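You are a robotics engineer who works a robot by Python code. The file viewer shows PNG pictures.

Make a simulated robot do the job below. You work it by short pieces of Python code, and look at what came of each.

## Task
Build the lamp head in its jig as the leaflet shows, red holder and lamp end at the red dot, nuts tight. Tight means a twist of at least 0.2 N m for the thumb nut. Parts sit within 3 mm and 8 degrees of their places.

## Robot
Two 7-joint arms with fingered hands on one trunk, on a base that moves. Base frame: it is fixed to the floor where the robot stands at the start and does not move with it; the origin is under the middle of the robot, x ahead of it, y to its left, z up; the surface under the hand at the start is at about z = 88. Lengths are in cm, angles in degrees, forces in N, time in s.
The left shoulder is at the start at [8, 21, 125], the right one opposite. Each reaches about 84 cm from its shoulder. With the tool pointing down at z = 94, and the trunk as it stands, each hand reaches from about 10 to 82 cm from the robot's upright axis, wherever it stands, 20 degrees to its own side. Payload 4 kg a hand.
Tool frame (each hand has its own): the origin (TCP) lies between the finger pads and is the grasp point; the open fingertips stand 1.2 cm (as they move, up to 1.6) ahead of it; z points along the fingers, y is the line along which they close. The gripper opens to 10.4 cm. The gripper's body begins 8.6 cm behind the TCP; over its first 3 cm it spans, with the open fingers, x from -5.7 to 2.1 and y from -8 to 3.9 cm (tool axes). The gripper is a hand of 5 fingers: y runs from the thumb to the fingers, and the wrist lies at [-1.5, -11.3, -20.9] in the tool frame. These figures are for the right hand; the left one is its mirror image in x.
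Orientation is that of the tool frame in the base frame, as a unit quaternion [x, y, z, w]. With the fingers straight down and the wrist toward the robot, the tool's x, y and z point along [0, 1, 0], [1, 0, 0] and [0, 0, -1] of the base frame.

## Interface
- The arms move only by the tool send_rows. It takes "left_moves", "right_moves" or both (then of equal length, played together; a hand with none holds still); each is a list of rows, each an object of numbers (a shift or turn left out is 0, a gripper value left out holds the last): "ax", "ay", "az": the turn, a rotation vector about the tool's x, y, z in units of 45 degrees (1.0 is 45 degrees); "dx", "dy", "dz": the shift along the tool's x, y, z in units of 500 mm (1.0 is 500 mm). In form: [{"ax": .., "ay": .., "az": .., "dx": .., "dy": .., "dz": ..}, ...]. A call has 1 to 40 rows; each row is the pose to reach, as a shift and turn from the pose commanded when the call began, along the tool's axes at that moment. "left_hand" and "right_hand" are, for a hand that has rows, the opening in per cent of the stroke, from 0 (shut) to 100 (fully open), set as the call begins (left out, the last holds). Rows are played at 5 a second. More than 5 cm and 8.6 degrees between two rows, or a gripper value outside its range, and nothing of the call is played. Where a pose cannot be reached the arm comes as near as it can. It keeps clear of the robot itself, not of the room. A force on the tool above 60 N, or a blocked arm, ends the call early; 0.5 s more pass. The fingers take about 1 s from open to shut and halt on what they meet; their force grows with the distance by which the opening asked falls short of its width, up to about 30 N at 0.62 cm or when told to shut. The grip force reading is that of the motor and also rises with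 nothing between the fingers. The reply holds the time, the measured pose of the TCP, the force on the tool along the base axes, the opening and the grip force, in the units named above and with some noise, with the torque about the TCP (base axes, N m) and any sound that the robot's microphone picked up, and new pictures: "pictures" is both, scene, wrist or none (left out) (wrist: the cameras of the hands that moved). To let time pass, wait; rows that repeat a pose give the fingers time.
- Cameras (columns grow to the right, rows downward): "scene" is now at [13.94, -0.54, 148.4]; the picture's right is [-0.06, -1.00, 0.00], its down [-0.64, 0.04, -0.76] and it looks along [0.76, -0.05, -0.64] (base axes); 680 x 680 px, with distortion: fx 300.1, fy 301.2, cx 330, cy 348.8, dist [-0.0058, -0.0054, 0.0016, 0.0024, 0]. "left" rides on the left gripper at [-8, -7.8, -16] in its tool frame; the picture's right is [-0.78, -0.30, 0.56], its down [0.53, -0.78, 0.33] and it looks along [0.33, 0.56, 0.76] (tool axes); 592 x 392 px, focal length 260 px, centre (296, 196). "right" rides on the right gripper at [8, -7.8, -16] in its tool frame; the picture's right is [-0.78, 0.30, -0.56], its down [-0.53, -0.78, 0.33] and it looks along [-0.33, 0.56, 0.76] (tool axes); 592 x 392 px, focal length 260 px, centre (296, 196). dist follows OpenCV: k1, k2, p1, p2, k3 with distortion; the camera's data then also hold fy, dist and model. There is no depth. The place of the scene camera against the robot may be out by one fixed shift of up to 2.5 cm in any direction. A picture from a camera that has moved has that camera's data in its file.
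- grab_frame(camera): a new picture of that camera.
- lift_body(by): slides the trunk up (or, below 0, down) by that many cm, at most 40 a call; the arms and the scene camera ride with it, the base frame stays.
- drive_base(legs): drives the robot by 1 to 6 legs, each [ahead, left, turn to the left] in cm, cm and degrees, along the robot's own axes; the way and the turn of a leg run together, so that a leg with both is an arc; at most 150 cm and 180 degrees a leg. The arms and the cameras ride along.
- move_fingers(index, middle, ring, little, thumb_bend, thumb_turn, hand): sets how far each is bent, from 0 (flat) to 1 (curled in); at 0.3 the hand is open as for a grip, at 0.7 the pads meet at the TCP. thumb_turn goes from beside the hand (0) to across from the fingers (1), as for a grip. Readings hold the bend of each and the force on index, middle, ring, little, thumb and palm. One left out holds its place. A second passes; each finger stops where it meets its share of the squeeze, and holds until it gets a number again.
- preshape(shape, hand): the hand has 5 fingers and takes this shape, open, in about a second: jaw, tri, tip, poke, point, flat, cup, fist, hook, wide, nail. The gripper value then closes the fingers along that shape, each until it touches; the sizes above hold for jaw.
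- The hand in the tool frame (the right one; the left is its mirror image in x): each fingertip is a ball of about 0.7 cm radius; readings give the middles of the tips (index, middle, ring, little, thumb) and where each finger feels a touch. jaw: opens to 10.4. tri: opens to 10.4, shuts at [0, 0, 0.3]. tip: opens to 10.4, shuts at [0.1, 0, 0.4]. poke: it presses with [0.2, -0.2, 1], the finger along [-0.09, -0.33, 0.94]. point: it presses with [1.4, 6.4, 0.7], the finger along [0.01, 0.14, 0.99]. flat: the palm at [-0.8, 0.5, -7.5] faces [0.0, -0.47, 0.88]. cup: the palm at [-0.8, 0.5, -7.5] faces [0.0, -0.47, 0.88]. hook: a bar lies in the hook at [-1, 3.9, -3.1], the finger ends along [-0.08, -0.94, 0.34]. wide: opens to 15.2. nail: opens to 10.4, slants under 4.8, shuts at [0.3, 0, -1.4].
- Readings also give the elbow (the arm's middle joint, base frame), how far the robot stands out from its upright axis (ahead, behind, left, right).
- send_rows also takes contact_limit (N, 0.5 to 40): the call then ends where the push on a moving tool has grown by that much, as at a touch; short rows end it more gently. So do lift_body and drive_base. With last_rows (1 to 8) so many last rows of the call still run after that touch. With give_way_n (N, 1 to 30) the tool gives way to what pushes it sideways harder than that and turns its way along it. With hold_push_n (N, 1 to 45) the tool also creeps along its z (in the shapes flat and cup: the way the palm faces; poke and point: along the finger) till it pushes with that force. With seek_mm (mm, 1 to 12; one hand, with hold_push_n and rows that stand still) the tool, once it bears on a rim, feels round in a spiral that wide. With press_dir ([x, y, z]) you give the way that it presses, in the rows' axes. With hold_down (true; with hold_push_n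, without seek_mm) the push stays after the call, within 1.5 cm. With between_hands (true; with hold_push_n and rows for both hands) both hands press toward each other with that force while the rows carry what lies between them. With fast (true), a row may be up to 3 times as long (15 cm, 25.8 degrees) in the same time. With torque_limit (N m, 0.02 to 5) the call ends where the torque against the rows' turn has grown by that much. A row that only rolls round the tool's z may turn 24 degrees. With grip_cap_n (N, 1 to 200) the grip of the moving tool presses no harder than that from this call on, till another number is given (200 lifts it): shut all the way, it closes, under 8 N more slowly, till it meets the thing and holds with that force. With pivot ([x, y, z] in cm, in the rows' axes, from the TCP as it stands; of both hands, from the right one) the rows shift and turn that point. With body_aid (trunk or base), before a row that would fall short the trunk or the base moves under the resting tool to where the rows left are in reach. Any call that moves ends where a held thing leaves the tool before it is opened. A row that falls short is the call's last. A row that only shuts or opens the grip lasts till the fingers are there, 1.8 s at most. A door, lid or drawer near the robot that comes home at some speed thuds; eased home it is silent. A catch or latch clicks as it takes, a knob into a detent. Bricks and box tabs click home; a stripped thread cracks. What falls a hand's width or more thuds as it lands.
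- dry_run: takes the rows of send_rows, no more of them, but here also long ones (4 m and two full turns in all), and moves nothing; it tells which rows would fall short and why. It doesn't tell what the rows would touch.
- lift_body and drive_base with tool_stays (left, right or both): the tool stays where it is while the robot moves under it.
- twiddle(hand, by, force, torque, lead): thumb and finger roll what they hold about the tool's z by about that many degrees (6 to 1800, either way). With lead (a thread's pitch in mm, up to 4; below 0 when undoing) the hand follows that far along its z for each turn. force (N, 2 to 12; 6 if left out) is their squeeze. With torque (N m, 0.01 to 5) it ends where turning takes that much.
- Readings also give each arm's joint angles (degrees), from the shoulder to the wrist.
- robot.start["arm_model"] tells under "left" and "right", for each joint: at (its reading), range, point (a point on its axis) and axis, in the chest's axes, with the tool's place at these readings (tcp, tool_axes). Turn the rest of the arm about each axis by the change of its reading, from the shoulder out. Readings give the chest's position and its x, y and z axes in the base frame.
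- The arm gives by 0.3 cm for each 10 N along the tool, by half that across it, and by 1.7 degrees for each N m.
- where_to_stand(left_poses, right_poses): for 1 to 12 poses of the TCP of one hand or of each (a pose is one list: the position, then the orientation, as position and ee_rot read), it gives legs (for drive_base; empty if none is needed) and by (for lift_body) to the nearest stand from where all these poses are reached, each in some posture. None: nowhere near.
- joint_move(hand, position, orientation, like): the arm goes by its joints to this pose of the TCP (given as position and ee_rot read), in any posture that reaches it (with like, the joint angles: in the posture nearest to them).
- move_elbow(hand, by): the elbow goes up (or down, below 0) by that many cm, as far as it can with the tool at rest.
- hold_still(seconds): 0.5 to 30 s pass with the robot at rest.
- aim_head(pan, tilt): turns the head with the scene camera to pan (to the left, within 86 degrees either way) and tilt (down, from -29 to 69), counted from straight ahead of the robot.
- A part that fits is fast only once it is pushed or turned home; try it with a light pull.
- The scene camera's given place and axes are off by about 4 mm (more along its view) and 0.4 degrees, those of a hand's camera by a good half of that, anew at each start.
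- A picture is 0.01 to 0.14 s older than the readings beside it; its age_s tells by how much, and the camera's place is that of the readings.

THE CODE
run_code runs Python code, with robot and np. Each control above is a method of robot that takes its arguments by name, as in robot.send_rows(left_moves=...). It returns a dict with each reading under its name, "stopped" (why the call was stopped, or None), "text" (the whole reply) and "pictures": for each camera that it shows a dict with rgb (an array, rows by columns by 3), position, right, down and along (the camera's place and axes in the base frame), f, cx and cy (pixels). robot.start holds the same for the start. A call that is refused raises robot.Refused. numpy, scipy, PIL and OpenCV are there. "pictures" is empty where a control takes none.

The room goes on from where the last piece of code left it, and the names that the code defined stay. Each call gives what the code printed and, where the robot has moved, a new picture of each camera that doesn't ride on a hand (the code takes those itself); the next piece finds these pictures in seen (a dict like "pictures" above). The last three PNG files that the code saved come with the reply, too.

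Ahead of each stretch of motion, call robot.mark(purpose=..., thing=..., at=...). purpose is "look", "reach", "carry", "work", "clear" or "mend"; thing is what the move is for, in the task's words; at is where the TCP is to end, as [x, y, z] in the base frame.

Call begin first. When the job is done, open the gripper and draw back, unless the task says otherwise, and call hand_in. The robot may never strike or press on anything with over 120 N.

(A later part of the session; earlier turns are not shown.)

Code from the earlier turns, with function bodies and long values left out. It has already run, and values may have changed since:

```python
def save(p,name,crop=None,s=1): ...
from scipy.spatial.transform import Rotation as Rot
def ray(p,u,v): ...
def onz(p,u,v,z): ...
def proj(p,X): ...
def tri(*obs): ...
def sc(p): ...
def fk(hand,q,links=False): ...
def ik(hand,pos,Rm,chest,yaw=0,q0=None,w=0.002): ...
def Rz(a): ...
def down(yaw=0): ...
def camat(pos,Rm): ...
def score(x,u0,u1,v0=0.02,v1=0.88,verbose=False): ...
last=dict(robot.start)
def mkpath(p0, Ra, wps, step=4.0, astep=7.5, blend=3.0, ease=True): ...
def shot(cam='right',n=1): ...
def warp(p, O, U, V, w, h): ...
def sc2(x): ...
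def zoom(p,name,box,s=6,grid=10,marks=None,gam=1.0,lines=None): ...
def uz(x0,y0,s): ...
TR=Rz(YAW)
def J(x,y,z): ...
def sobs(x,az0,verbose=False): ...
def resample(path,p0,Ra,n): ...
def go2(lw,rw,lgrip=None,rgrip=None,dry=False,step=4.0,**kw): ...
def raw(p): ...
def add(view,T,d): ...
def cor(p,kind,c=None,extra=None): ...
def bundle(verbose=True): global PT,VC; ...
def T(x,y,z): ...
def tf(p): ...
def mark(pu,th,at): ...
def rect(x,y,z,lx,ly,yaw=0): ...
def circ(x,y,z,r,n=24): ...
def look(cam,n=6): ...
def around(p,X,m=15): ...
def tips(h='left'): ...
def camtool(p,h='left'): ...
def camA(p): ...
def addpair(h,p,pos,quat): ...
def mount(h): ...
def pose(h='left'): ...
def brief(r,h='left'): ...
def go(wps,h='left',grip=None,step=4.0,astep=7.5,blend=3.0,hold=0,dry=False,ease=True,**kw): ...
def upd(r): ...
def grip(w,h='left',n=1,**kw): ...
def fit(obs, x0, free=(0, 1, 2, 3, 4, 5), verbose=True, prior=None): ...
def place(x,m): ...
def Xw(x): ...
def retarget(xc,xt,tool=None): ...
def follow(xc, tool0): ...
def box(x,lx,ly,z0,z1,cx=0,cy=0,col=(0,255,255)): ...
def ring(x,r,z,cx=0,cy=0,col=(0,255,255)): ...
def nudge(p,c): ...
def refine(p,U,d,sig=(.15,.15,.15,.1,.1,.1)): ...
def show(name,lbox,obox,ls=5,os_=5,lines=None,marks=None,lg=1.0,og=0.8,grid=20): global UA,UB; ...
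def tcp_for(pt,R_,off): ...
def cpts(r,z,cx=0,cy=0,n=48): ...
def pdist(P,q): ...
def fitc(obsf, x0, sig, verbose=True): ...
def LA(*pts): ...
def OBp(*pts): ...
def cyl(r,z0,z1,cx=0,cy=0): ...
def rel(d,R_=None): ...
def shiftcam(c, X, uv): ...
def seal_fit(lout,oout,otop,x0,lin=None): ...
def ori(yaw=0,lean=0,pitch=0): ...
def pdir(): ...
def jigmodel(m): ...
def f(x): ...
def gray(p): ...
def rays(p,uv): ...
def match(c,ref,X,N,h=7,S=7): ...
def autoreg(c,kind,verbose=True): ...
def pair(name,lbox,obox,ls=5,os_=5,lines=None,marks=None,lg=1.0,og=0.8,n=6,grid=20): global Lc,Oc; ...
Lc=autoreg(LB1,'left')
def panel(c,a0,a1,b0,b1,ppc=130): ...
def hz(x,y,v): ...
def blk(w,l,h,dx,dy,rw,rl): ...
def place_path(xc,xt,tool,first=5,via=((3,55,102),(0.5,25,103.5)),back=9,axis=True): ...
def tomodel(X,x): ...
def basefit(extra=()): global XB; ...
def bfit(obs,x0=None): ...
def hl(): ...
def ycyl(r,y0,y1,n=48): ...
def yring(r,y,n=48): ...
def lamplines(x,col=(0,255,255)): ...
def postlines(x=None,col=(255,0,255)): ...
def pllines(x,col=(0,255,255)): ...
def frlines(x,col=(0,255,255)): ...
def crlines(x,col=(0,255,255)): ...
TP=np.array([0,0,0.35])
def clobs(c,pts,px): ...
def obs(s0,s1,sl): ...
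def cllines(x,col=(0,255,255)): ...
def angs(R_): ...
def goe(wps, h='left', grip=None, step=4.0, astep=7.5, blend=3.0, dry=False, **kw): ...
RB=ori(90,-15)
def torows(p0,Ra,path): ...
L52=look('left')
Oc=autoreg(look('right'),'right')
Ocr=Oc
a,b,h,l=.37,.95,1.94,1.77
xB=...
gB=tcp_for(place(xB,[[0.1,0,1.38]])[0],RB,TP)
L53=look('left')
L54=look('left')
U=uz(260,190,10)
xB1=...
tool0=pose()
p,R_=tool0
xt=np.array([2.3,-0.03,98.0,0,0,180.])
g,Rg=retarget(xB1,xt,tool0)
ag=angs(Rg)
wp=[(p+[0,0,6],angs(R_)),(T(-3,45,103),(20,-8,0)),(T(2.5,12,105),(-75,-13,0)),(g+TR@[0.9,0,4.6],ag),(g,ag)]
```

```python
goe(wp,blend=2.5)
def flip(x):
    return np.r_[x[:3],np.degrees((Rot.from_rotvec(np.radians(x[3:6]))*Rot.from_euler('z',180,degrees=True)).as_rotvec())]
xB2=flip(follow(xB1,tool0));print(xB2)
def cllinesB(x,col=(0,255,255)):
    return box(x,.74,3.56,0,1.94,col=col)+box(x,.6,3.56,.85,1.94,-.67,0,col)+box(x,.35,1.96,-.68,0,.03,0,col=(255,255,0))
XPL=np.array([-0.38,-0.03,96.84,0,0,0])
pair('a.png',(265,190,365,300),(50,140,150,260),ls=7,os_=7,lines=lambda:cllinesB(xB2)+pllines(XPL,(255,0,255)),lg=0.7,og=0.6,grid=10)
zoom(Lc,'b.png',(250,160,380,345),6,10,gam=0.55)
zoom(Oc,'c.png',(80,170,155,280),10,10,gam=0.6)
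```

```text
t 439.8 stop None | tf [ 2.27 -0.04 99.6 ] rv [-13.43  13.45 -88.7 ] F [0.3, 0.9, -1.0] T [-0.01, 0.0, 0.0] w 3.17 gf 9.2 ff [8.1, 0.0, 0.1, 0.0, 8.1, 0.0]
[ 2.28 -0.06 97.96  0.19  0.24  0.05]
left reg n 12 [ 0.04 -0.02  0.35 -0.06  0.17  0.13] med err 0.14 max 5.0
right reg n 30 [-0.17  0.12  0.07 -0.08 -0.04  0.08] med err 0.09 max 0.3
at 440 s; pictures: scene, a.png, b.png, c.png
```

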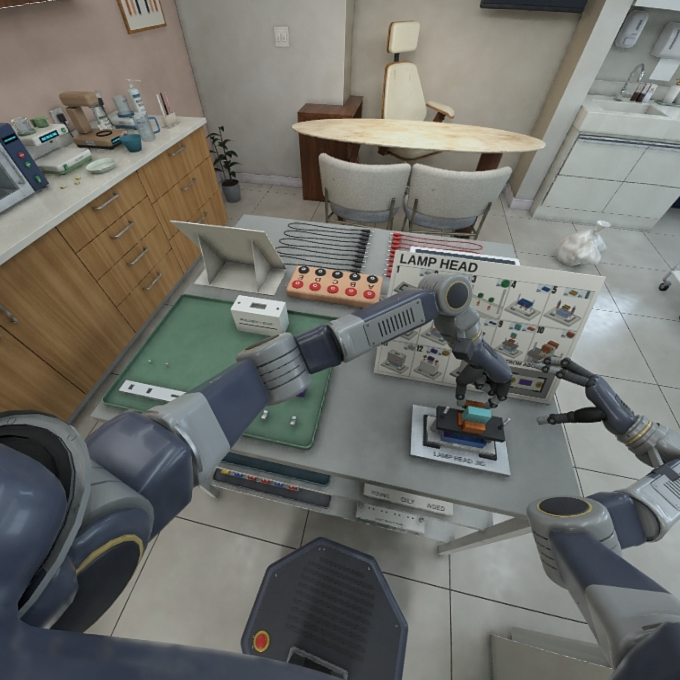

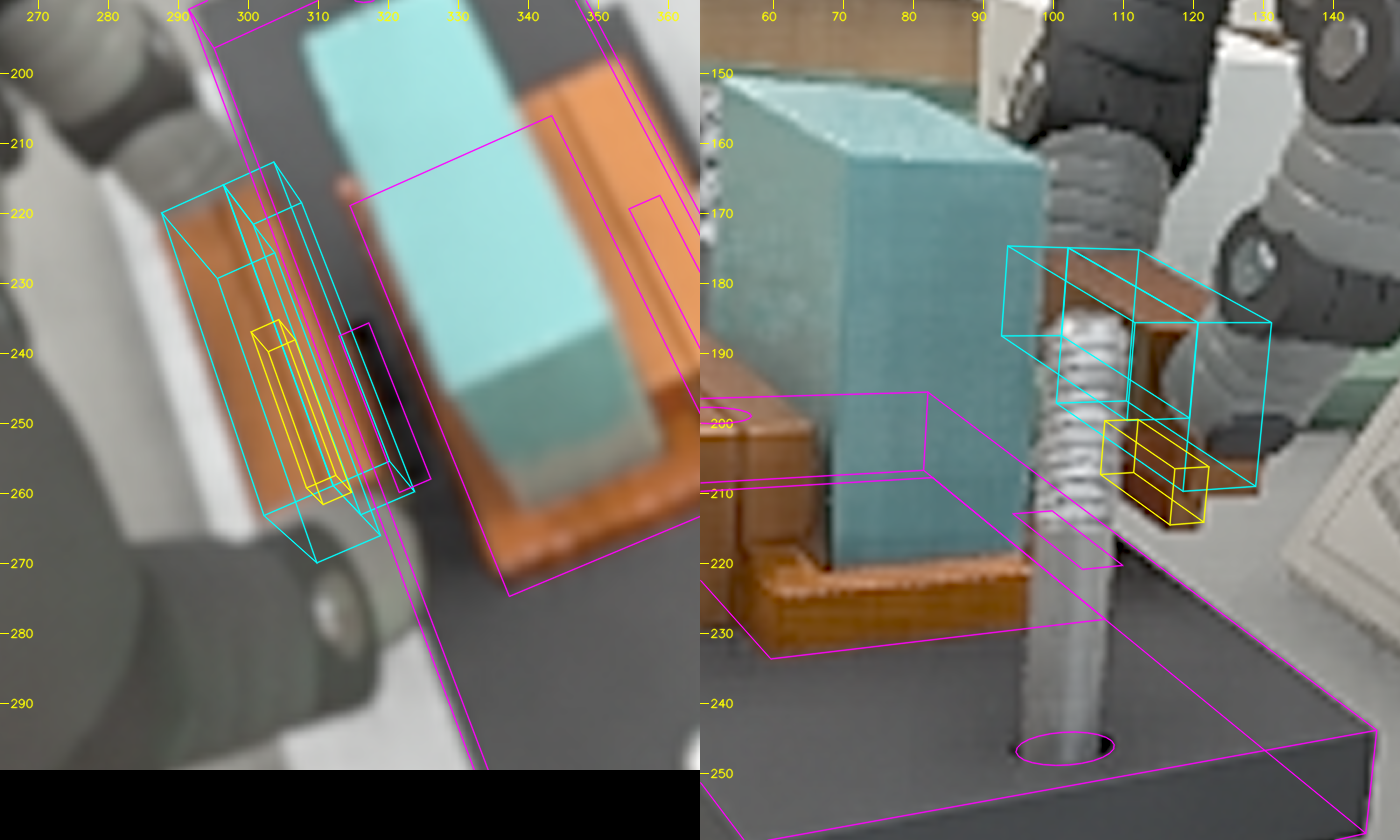

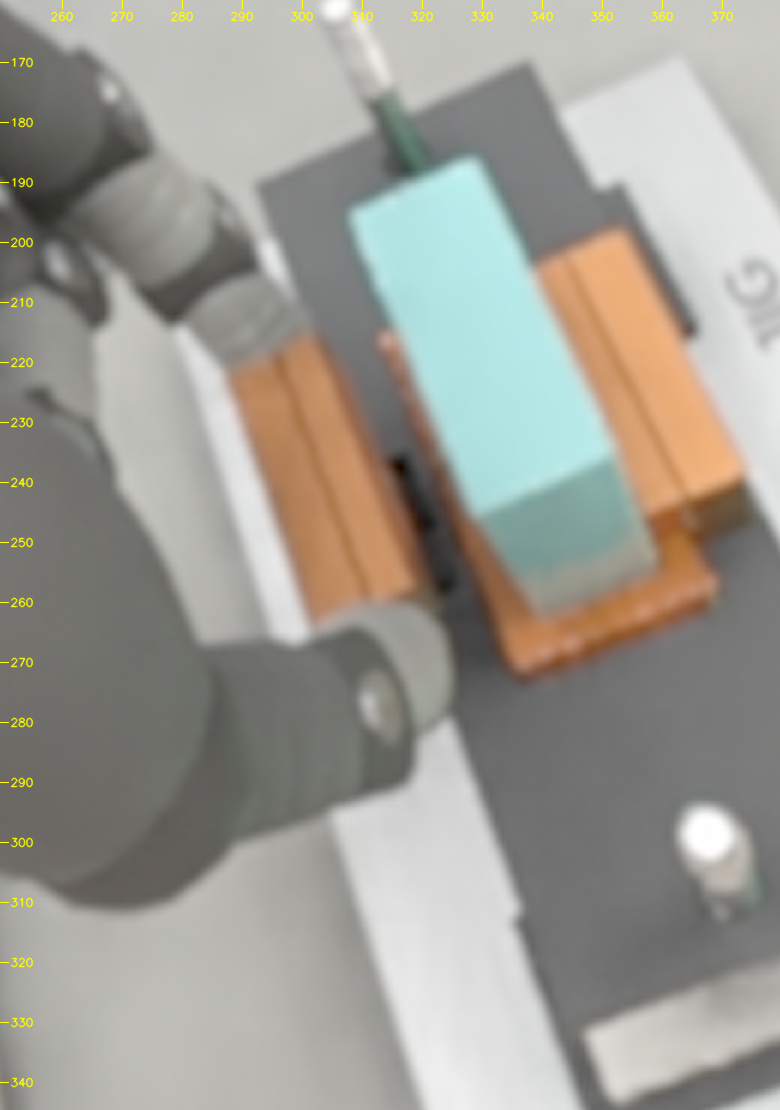

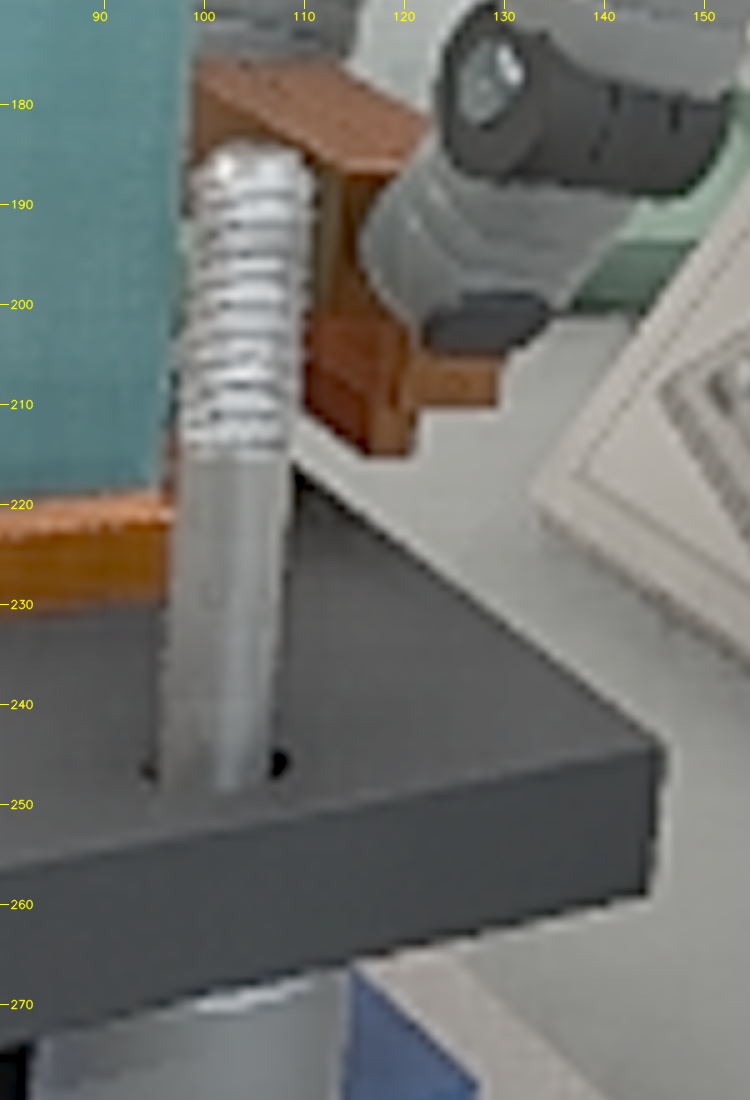

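```python
U=uz(250,160,6);UO=uz(80,170,10)
def obs(a,b,h,l,t0,t1,tl,td):
    return [(Lc,[[-b,-l,h],[-b,l,h],[a,l,h],[a,-l,h],[-b,l,.85],[-b,-l,.85]],[uz(260,190,10)(*q) for q in[(418,250),(592,678),(405,755),(275,320),(625,722),(468,318)]],'p'),
      (Oc,[[a,-l,0],[t0,-tl,-td],[t1,-tl,-td],[-b,-l,h],[a,l,h]],[UO(*q) for q in[(499,407),(366,459),(412,457),(337,170),(330,60)]],'p'),
      (Oc,[[t0,-tl,-td],[t0,tl,-td]],[UO(310,410)],'c'),(Oc,[[-b,-l,h],[-b,l,h]],[UO(200,90),UO(270,130)],'c'),(Oc,[[a,-l,h],[a,l,h]],[UO(420,122)],'c'),(Oc,[[a,-l,h],[a,-l,0]],[UO(503,362)],'c')]
xf=fitc(obs,np.r_[xB2,.37,.95,1.94,1.77,-.15,.2,.98,.68],[.5,.5,.5,5,8,3,.02,.03,.02,.02,.04,.04,.02,.02])
def obs(s0,s1,sl):
    w,l,t=2.37,6.26,1.12
    return [(Lc,[[w,-l,0],[-w,-l,0],[s0,-sl,0],[s0,sl,0]],[U(255,184),U(530,60),U(406,453),U(457,587)],'p'),(Lc,[[w,-l,0],[w,l,0]],[U(460,750),U(515,890)],'c'),
      (Oc,[[w,-l,0],[w,-l,-t]],[UO(666,741),UO(652,897)],'p'),(Oc,[[w,-l,0],[w,l,0]],[UO(400,535),UO(550,655)],'c'),
      (Ocr,[[-w,-l,0],[-w,-l,-t],[w,-l,0],[w,-l,-t],[-w,l,0]],[uz(0,140,7)(*q) for q in[(394,856),(389,984),(1029,737),(1019,840),(66,410)]],'p')]
xq=fitc(obs,np.r_[XPL,1.65,2.06,1.02],[.2,.2,.1,0,0,1,.03,.05,.03])
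```

```text
fit [ 2.35  0.04 97.86  1.21  0.87  0.09  0.37  0.92  1.94  1.78 -0.18  0.15  0.98  0.68] 
 sd [0.03 0.03 0.02 0.68 0.71 0.46 0.02 0.03 0.02 0.01 0.03 0.04 0.02 0.02] 
 res [[1.1, 0.2, -0.1, 0.0, 1.4, -0.2, 0.1, 0.2, 0.5, 0.0, 0.3, -0.8], [-0.1, -0.1, 0.3, -0.0, 0.2, -0.2, 0.3, 0.3, 0.6, 0.3], [0.2], [-0.6, -0.1], [-0.8], [-0.0]]
fit [-0.39 -0.07 96.84  0.    0.   -0.2   1.67  2.06  1.02] 
 sd [0.01 0.01 0.01 0.   0.   0.11 0.02 0.05 0.02] 
 res [[-0.5, 0.0, -0.2, -0.4, -0.0, 0.0, 0.2, -0.1], [0.4, -0.1], [-0.2, 0.5, -0.3, -0.4], [0.7, 0.3], [0.2, -0.4, 0.2, -0.1, -0.0, 0.1, -0.2, 0.1, 0.5, -0.1]]
at 440 s; pictures: none, as the robot has not moved
```

```python
XPL=xq[:6].copy();tool1=pose();xBf=xf[:6].copy()
def cllinesB(x,col=(0,255,255)):
    return box(x,.74,3.56,0,1.94,col=col)+box(x,.56,3.56,.85,1.94,-.65,0,col)+box(x,.34,1.96,-.68,0,-.01,0,col=(255,255,0))
g1,R1=retarget(xBf,[1.5,-0.07,97.7,0,0,-0.2],tool1)
go([(g1,R1)],step=0.25,astep=1,ease=False,contact_limit=2.5)
xB3=follow(xBf,tool1);print(xB3,last.get('left_touch'))
pair('a.png',(275,200,355,285),(75,165,140,235),ls=9,os_=11,lines=lambda:cllinesB(xB3)+pllines(XPL,(255,0,255))[-2:],lg=0.6,og=0.6,grid=10)
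show('b.png',(275,200,355,285),(75,165,140,235),ls=9,os_=11,lg=0.6,og=0.6,grid=10)
```

```text
t 441.0 stop None | tf [ 1.39  0.01 99.4 ] rv [-13.74  12.04 -89.12] F [-0.2, 0.0, -0.7] T [-0.01, 0.01, 0.0] w 3.17 gf 8.7 ff [8.1, 0.0, 0.1, 0.0, 8.1, 0.0]
[ 1.5   0.06 97.66  0.07  0.15 -0.11] [[-0.06, 1.8, 0.43], None, None, None, [-0.19, -1.79, 0.24]]
left reg n 13 [ 0.07 -0.01  0.43 -0.02  0.15  0.21] med err 0.16 max 3.0
right reg n 30 [-0.17  0.12  0.07 -0.07 -0.04  0.08] med err 0.09 max 0.3
at 441 s; pictures: scene, a.png, b.png
```

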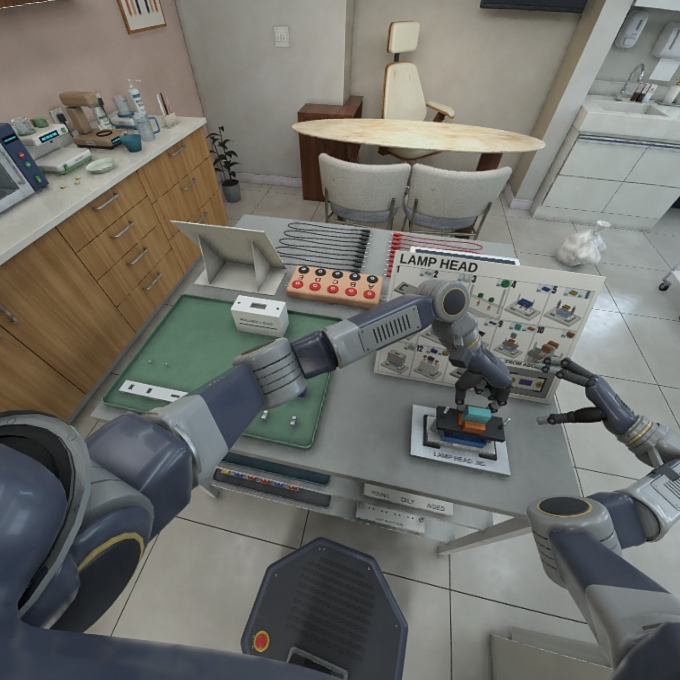

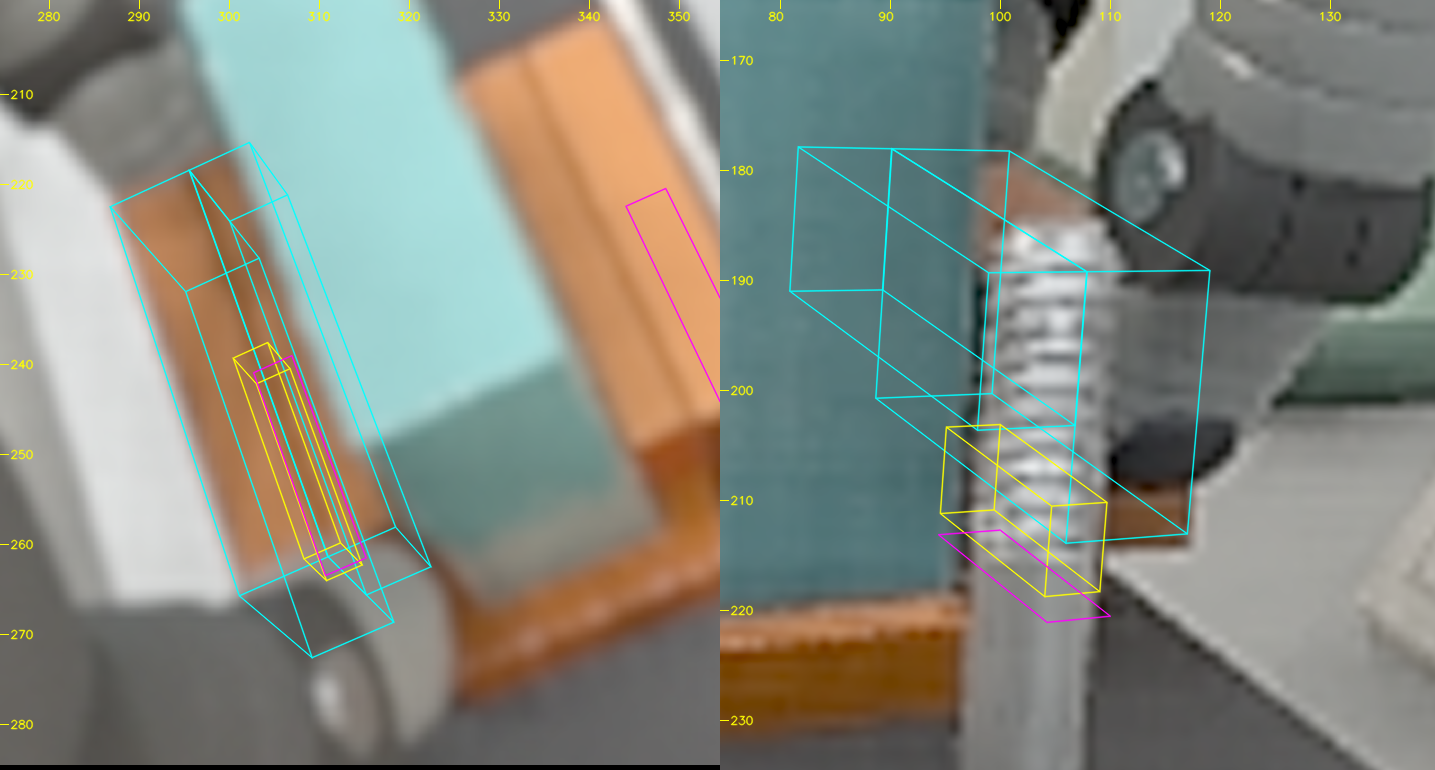

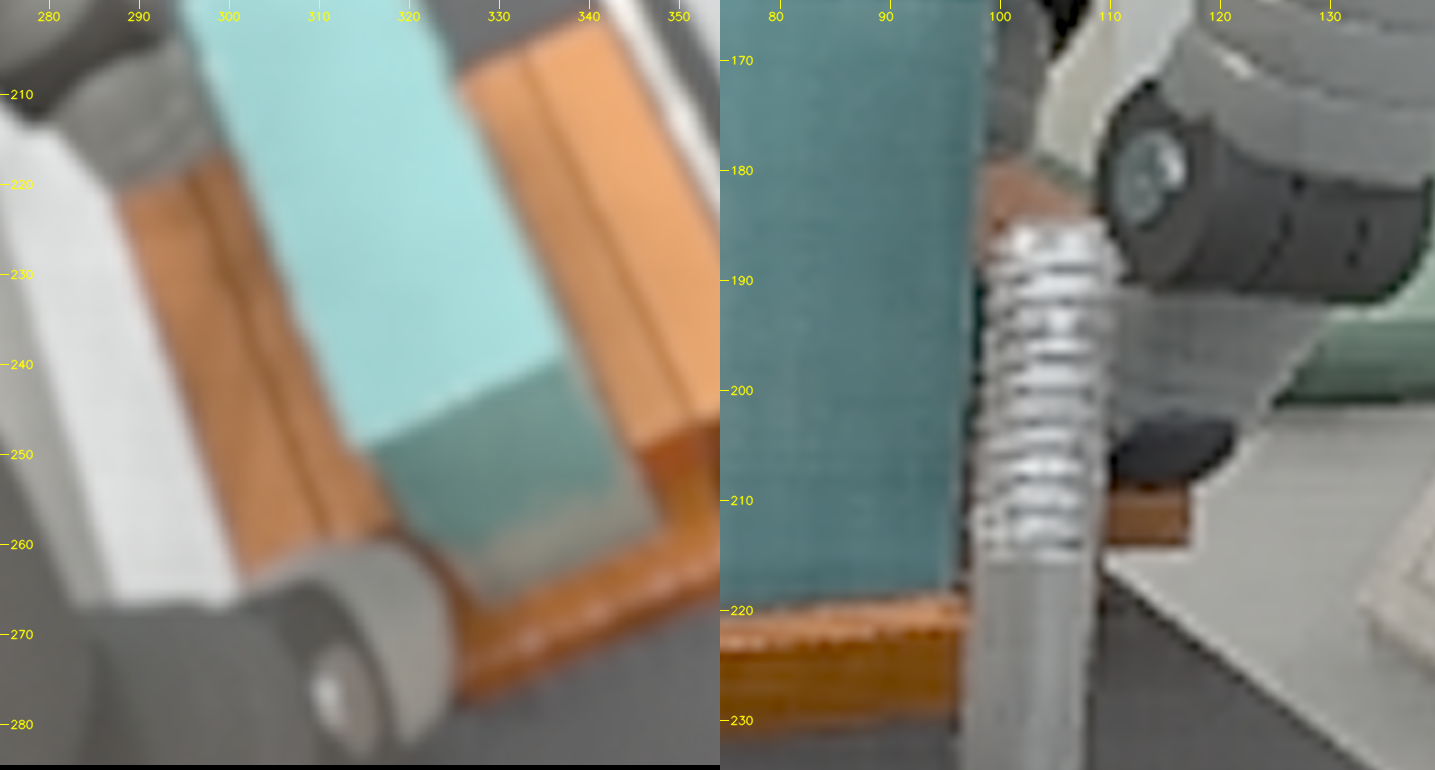

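```python
tool2=pose();xB4=xB3+[0,-0.1,-0.04,0,0,0]
go([rel([-0.015,-0.04,-0.95])],step=0.14,ease=False,contact_limit=3)
xB5=follow(xB4,tool2);print(xB5,last.get('left_touch'))
xBs=np.array([1.485,-0.07,96.84,0,0,-0.2])
pair('a.png',(275,200,355,285),(75,175,140,245),ls=9,os_=11,lines=lambda:cllinesB(xBs)[:12],lg=0.6,og=0.6,grid=10)
```

```text
t 443.1 stop stopped in row 7 (left hand): the force on the tool changed by as much as was asked; the commanded pose now lies on the row's line, as far along as the tool got | tf [ 1.36  0.01 98.72] rv [-13.45  11.79 -89.16] F [-0.7, 0.3, 1.3] T [0.02, 0.0, 0.02] w 3.17 gf 8.9 ff [8.5, 0.0, 0.1, 0.1, 8.8, 0.0]
   > stopped in row 7 (left hand): the force on the tool changed by as much as was asked; the commanded pose now lies on the row's line, as far along as the tool got
[ 1.47 -0.05 96.93  0.1  -0.2  -0.11] [[-0.01, 1.83, 0.49], None, None, None, [-0.04, -1.72, 0.32]]
left reg n 14 [ 0.14 -0.04  0.43 -0.06  0.09  0.24] med err 0.14 max 3.3
right reg n 30 [-0.17  0.12  0.07 -0.07 -0.03  0.08] med err 0.08 max 0.3
at 443 s; pictures: scene, a.png
```

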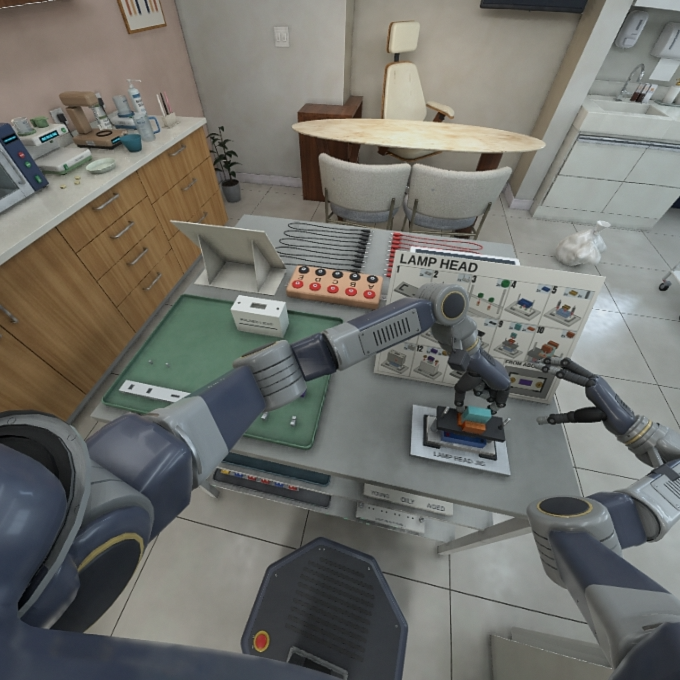

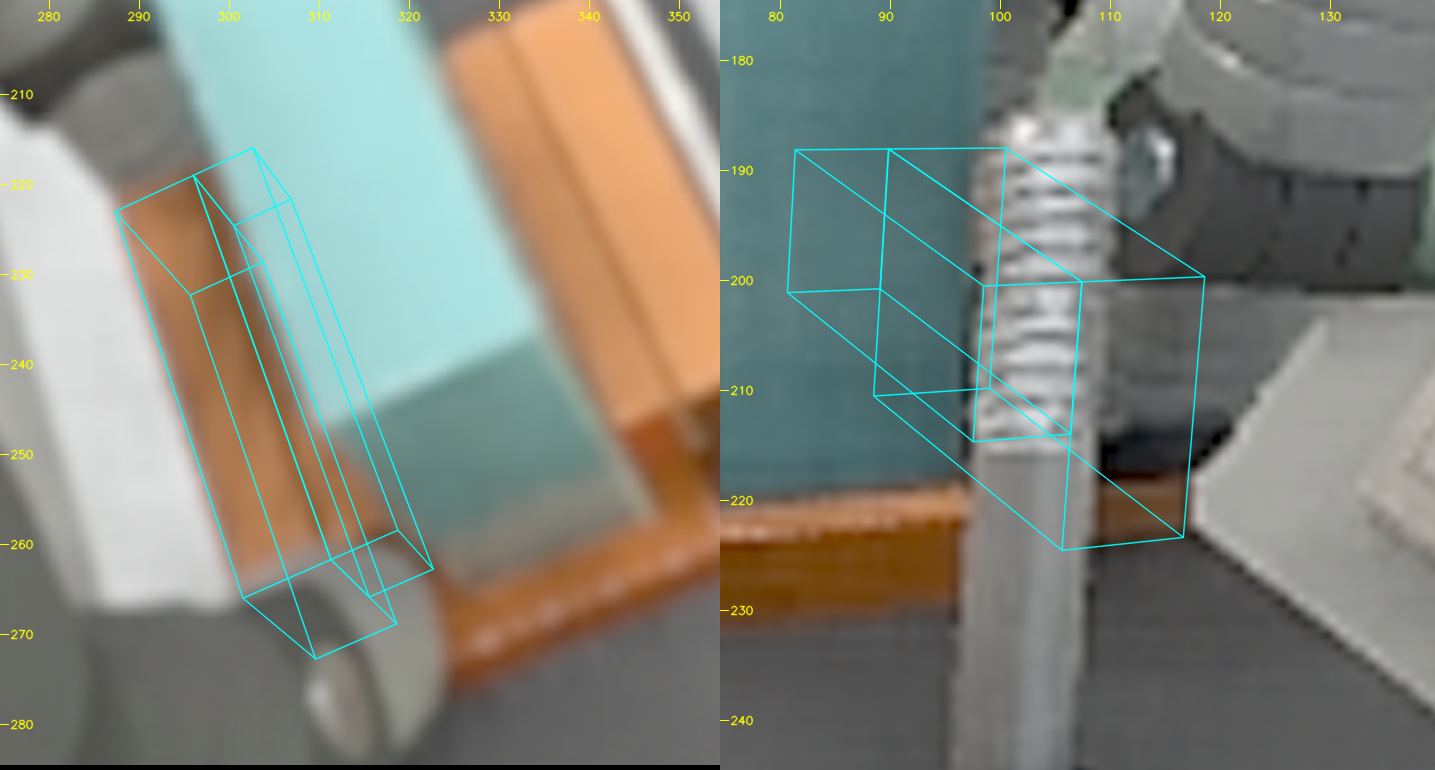

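```python
p,R_=pose()
mark('clear','orange clamp (back)',p-R_[:,2]*5)
grip(4.3,n=2)
p,R_=pose()
go([(p-R_[:,2]*4.8,R_),(T(3.0,3,104.8),ori(-86,-15))],step=2.0,blend=1.2)
g=T(21.8,52.5,95.9)
mark('reach','housing',g)
goe([(T(2.5,12,105.5),(-72,-10,0)),(T(5,34,105),(-25,0,0)),(T(19.5,50.5,103),(0,0,0)),(T(21.8,52.5,100.0),(0,0,0))],blend=4)
r=upd(robot.preshape(shape='jaw',hand='left'));brief(r)
L55=look('left')
def holines(x,col=(0,255,255)):
    return box(x,5.8,13.55,-8.55,0,col=col)+ring(x,.4,0,0,5.5,col)+ring(x,.4,0,0,-5.5,col)+box(x,1.75,4.15,0,0,col=col)[:1]
xh=np.array([21.8,52.83,97.05,0,0,0.4])
zoom(L55,'a.png',(240,150,470,350),5,10,lines=holines(xh),gam=1.3)
Oc=autoreg(look('right'),'right');Ocl=Oc;zoom(Oc,'b.png',(0,130,170,340),5.5,20,gam=0.6)
```

```text
t 444.8 stop None | tf [ 1.36 -0.01 98.7 ] rv [-13.5   11.74 -89.17] F [-0.2, -0.4, 0.1] T [-0.02, -0.01, -0.01] w 4.27 gf 0.2 ff [0.1, 0.0, 0.0, 0.0, 0.1, 0.1]
   tips [[0.06, 2.81, 0.39], [0.8, -0.39, -4.76], [2.56, -0.69, -5.77], [3.6, -0.8, -6.23], [-0.06, -2.93, 0.28]] 
   touch None
t 446.5 stop None | tf [  3.07   2.84 104.71] rv [-12.05  10.93 -85.56] F [-0.7, -0.4, -0.6] T [0.0, 0.02, -0.02] w 4.25 gf 0.1 ff [0.1, 0.1, 0.0, 0.0, 0.0, 0.0]
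t 450.9 stop None | tf [ 21.92  52.69 100.07] rv [ 0.18  0.3  -0.12] F [0.0, 0.0, -0.4] T [-0.01, 0.0, 0.02] w 4.25 gf 0.0 ff [0.0, 0.1, 0.0, 0.1, 0.1, 0.0]
t 451.8 stop None | tf [ 21.91  52.67 100.06] rv [ 0.17  0.34 -0.14] F [1.4, 0.6, 0.2] T [0.01, -0.03, -0.03] w 10.0 gf 0.1 ff [0.0, 0.1, 0.0, 0.0, 0.0, 0.0]
right reg n 32 [-0.1   0.22  0.07 -0.22 -0.07  0.1 ] med err 0.07 max 0.2
at 452 s; pictures: scene, a.png, b.png
```

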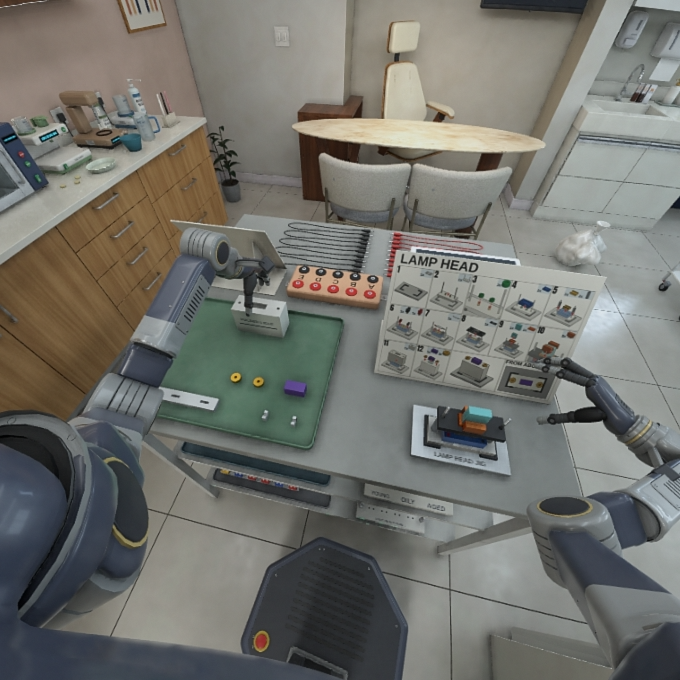

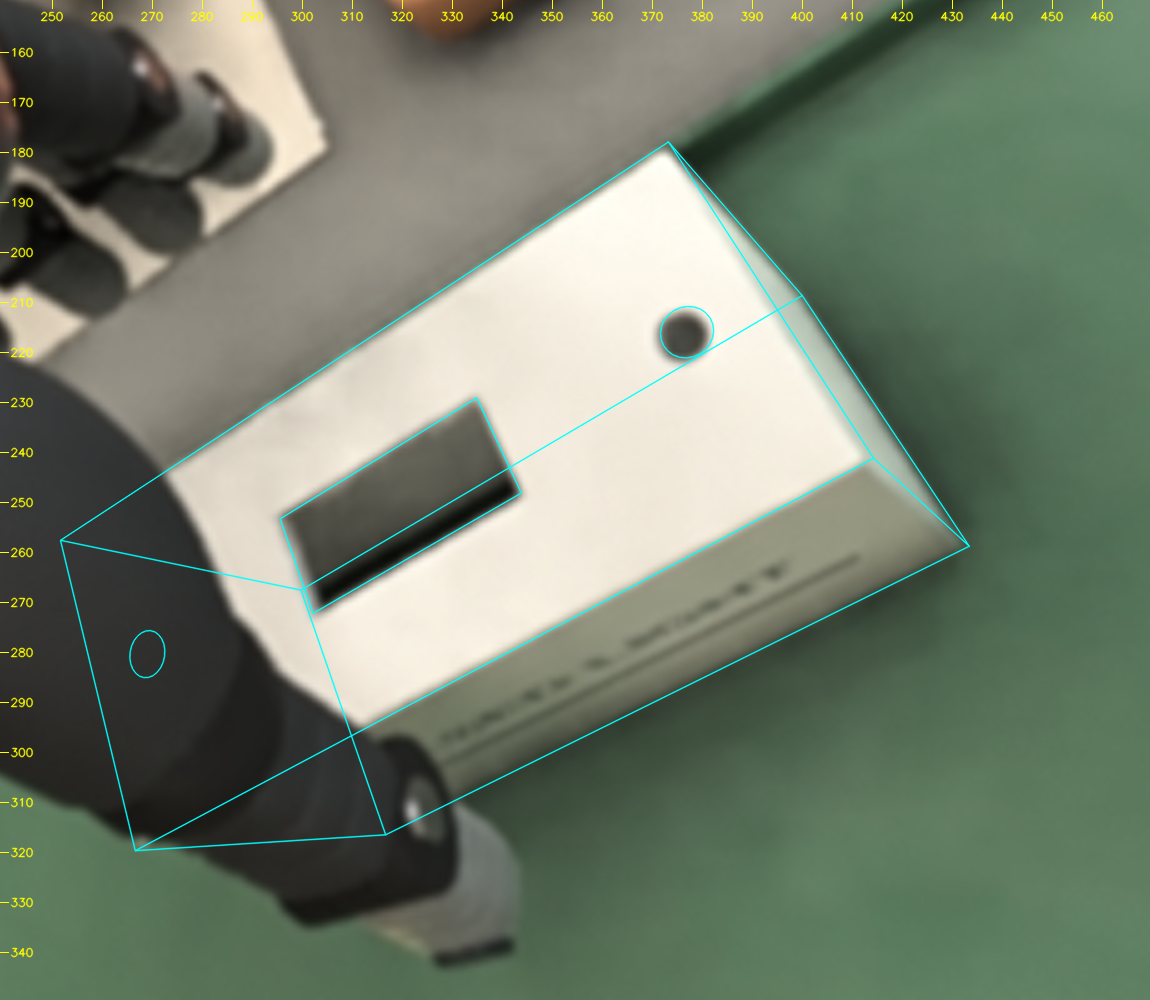

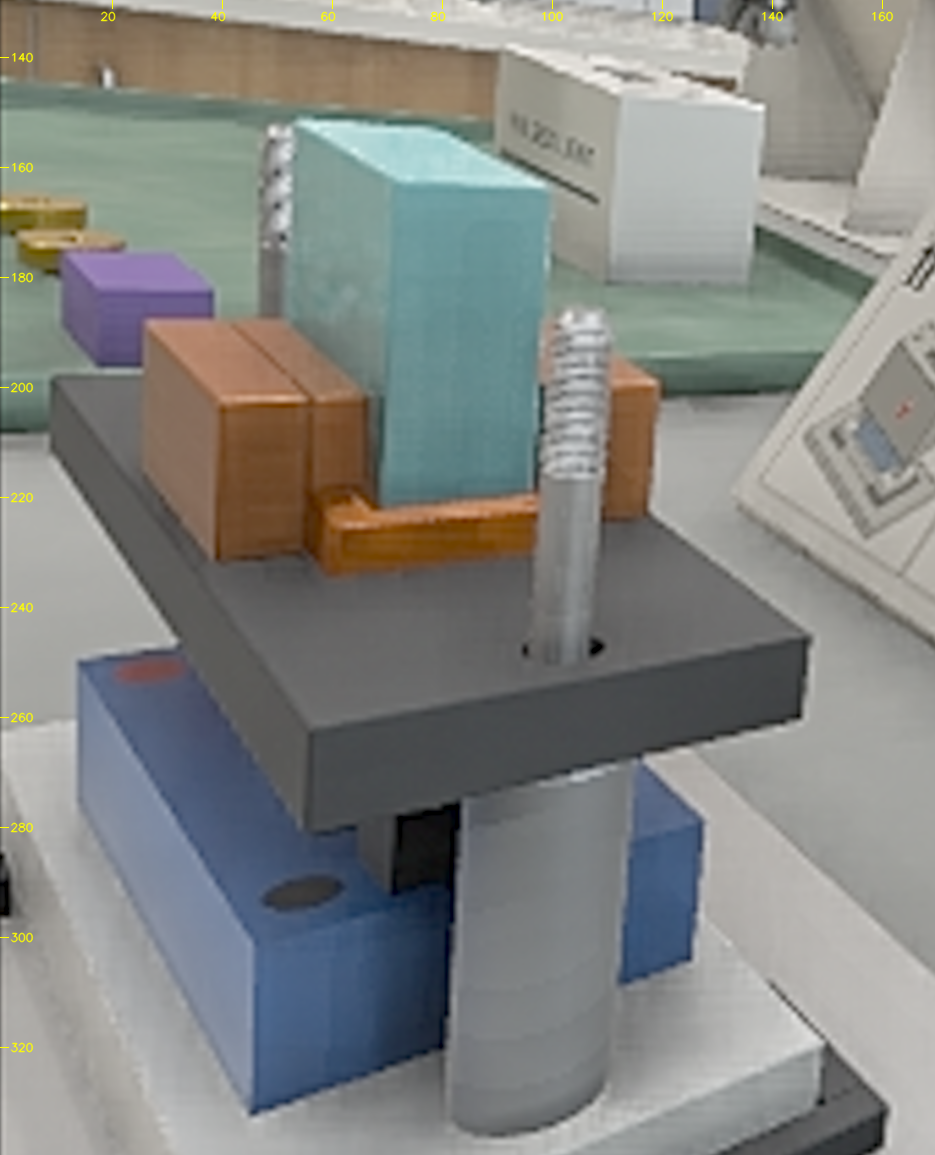

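```python
U=uz(240,150,5);UO=uz(0,130,5.5)
def obs(w,l,h,rh,ww,wl):
    return [(L55,[[w,-l,0],[-w,-l,0],[-w,-l,-h],[ww,-wl,0],[ww,wl,0],[-ww,wl,0],[-ww,-wl,0],[0,-5.5,0]],[U(*q) for q in[(666,147),(870,461),(966,545),(476,400),(282,517),(316,610),(519,492),(682,336)]],'p'),
            (L55,[[w,-l,0],[w,l,0]],[U(400,320),U(190,457)],'c'),(L55,[[-w,-l,0],[-w,l,0]],[U(600,602),U(380,717)],'c'),
            (L55,cpts(rh,0,0,-5.5),[U(657,338),U(707,334),U(684,310),U(680,362)],'c'),
            (Ocl,[[-w,-l,0],[w,-l,0],[-w,-l,-h],[w,-l,-h],[-w,l,0]],[UO(*q) for q in[(621,94),(766,103),(609,281),(750,282),(503,46)]],'p')]
xf=fitc(obs,np.r_[xh,2.9,6.78,8.55,.4,.87,2.07],[.5,.5,.2,0,0,2,.1,.1,.2,.1,.1,.1])
xh=xf[:6].copy();HO=xf[6:].copy()
Rg=ori(xh[5]);g=T(xh[0]+0.05,xh[1]-0.2,96.1)
go([(g+[0,0,2],Rg),(g,Rg)],grip=7.0,step=1.2,contact_limit=3)
print([tf(t) for t in tips()])
L56=look('left')
zoom(L56,'a.png',(220,130,450,330),5,10,lines=holines(xh),marks=tips(),gam=1.3)
```

```text
fit [21.91 52.94 96.77  0.    0.    0.16  2.91  6.81  8.14  0.4   0.87  2.06] 
 sd [0.02 0.02 0.05 0.   0.   0.15 0.01 0.03 0.08 0.02 0.02 0.02] 
 res [[0.3, -0.2, -0.2, -0.1, -1.0, -0.3, -0.1, 0.0, 0.1, 0.2, -0.4, 0.1, -0.1, 0.2, 0.2, -0.1], [-0.1, -0.2], [-0.0, 0.1], [0.0, -0.5, 0.1, 0.2], [-0.5, 0.0, -0.1, 1.1, -0.9, 0.2, -0.2, 0.2, -1.2, -0.2]]
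t 453.9 stop None | tf [21.93 52.53 95.87] rv [-0.16 -0.17  0.33] F [-0.7, 1.0, 0.1] T [-0.02, 0.0, 0.01] w 7.0 gf 0.1 ff [0.1, 0.0, 0.0, 0.1, 0.1, 0.0]
[array([26.08, 51.98, 95.46]), array([26.14, 53.72, 95.44]), array([26.24, 55.28, 95.86]), array([26.27, 56.86, 97.16]), array([17.77, 52.55, 95.48])]
at 454 s; pictures: scene, a.png
```

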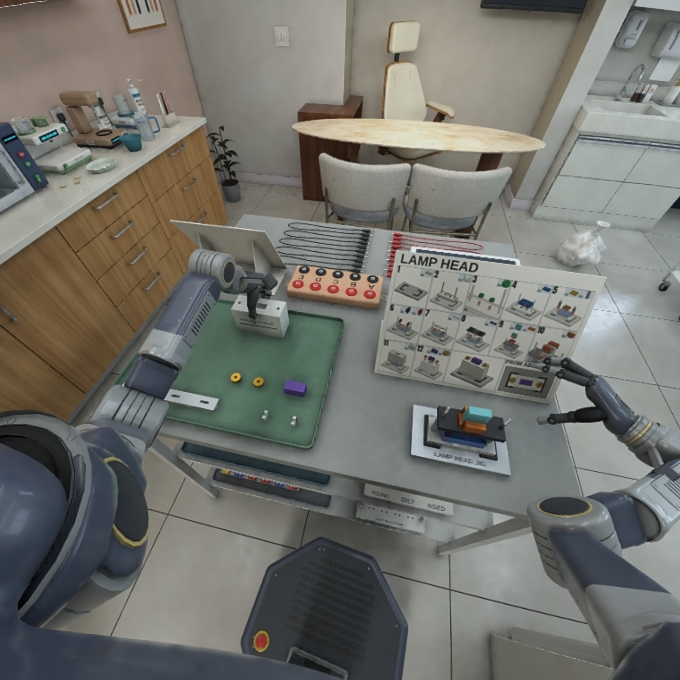

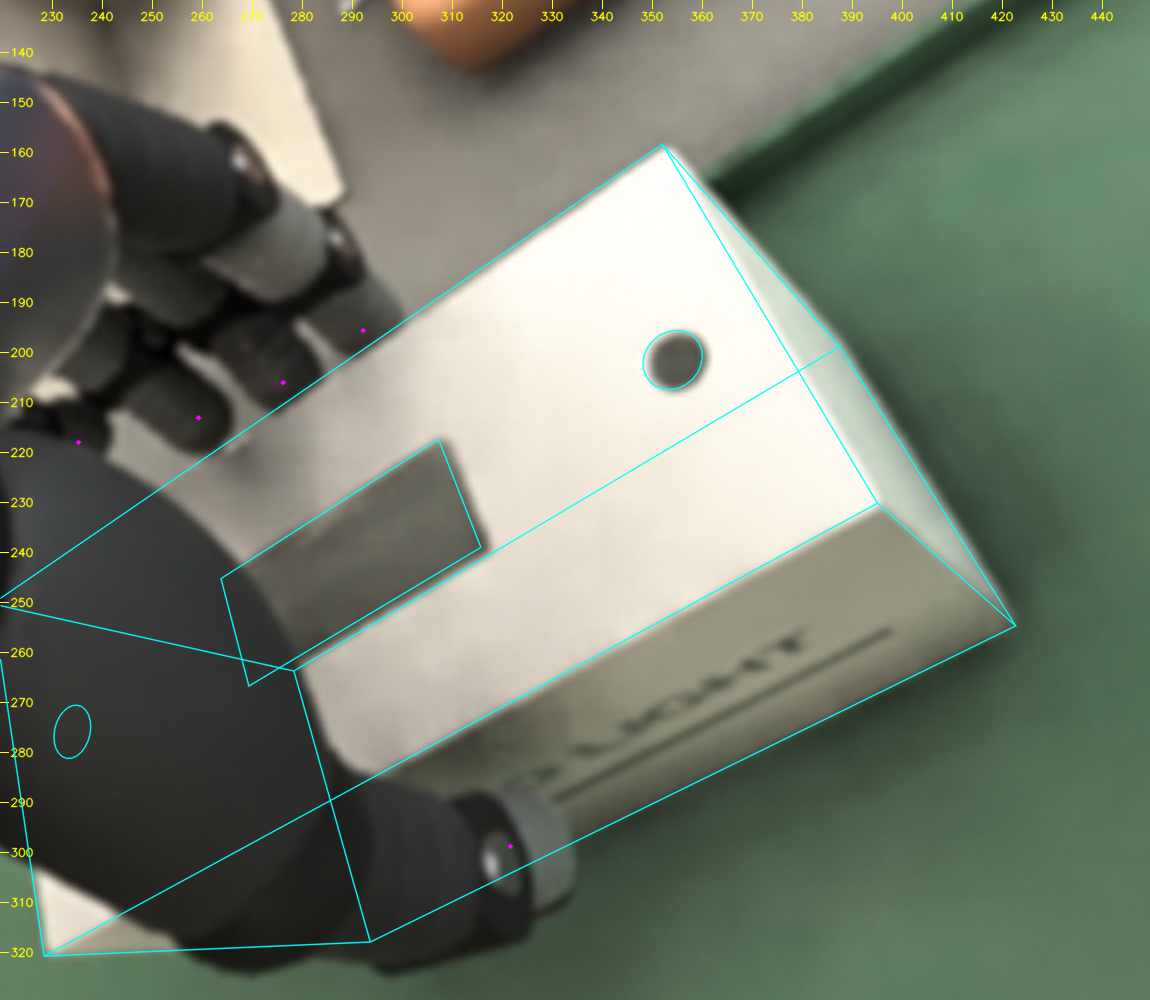

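```python
go([rel([-0.03,0.1,-0.7])],step=0.7,ease=False)
grip(3.8,n=3,grip_cap_n=16)
L57=look('left')
zoom(L57,'a.png',(220,130,450,330),5,10,lines=holines(xh),marks=tips(),gam=1.3)
```

```text
t 454.5 stop None | tf [21.85 52.69 95.22] rv [-0.3  -0.12  0.37] F [0.5, 0.5, -0.2] T [-0.02, 0.01, 0.01] w 7.0 gf 0.1 ff [0.0, 0.0, 0.0, 0.0, 0.0, 0.0]
t 455.9 stop None | tf [21.84 52.68 95.24] rv [-0.35 -0.12  0.39] F [-0.4, 0.4, 0.5] T [-0.05, 0.01, 0.01] w 5.09 gf 16.5 ff [8.5, 5.2, 2.1, 1.0, 16.3, 0.0]
   tips [[-0.64, 3.44, 0.39], [1.09, 3.24, 0.35], [2.78, 3.34, -0.02], [4.31, 3.23, -1.27], [-0.12, -3.42, 0.36]] 
   touch [[-0.59, 2.86, 0.36], [1.12, 2.83, 0.38], [2.68, 2.67, 0.1], [4.23, 2.69, -1.3], [-0.09, -2.96, 0.32]]
at 456 s; pictures: scene, a.png
```

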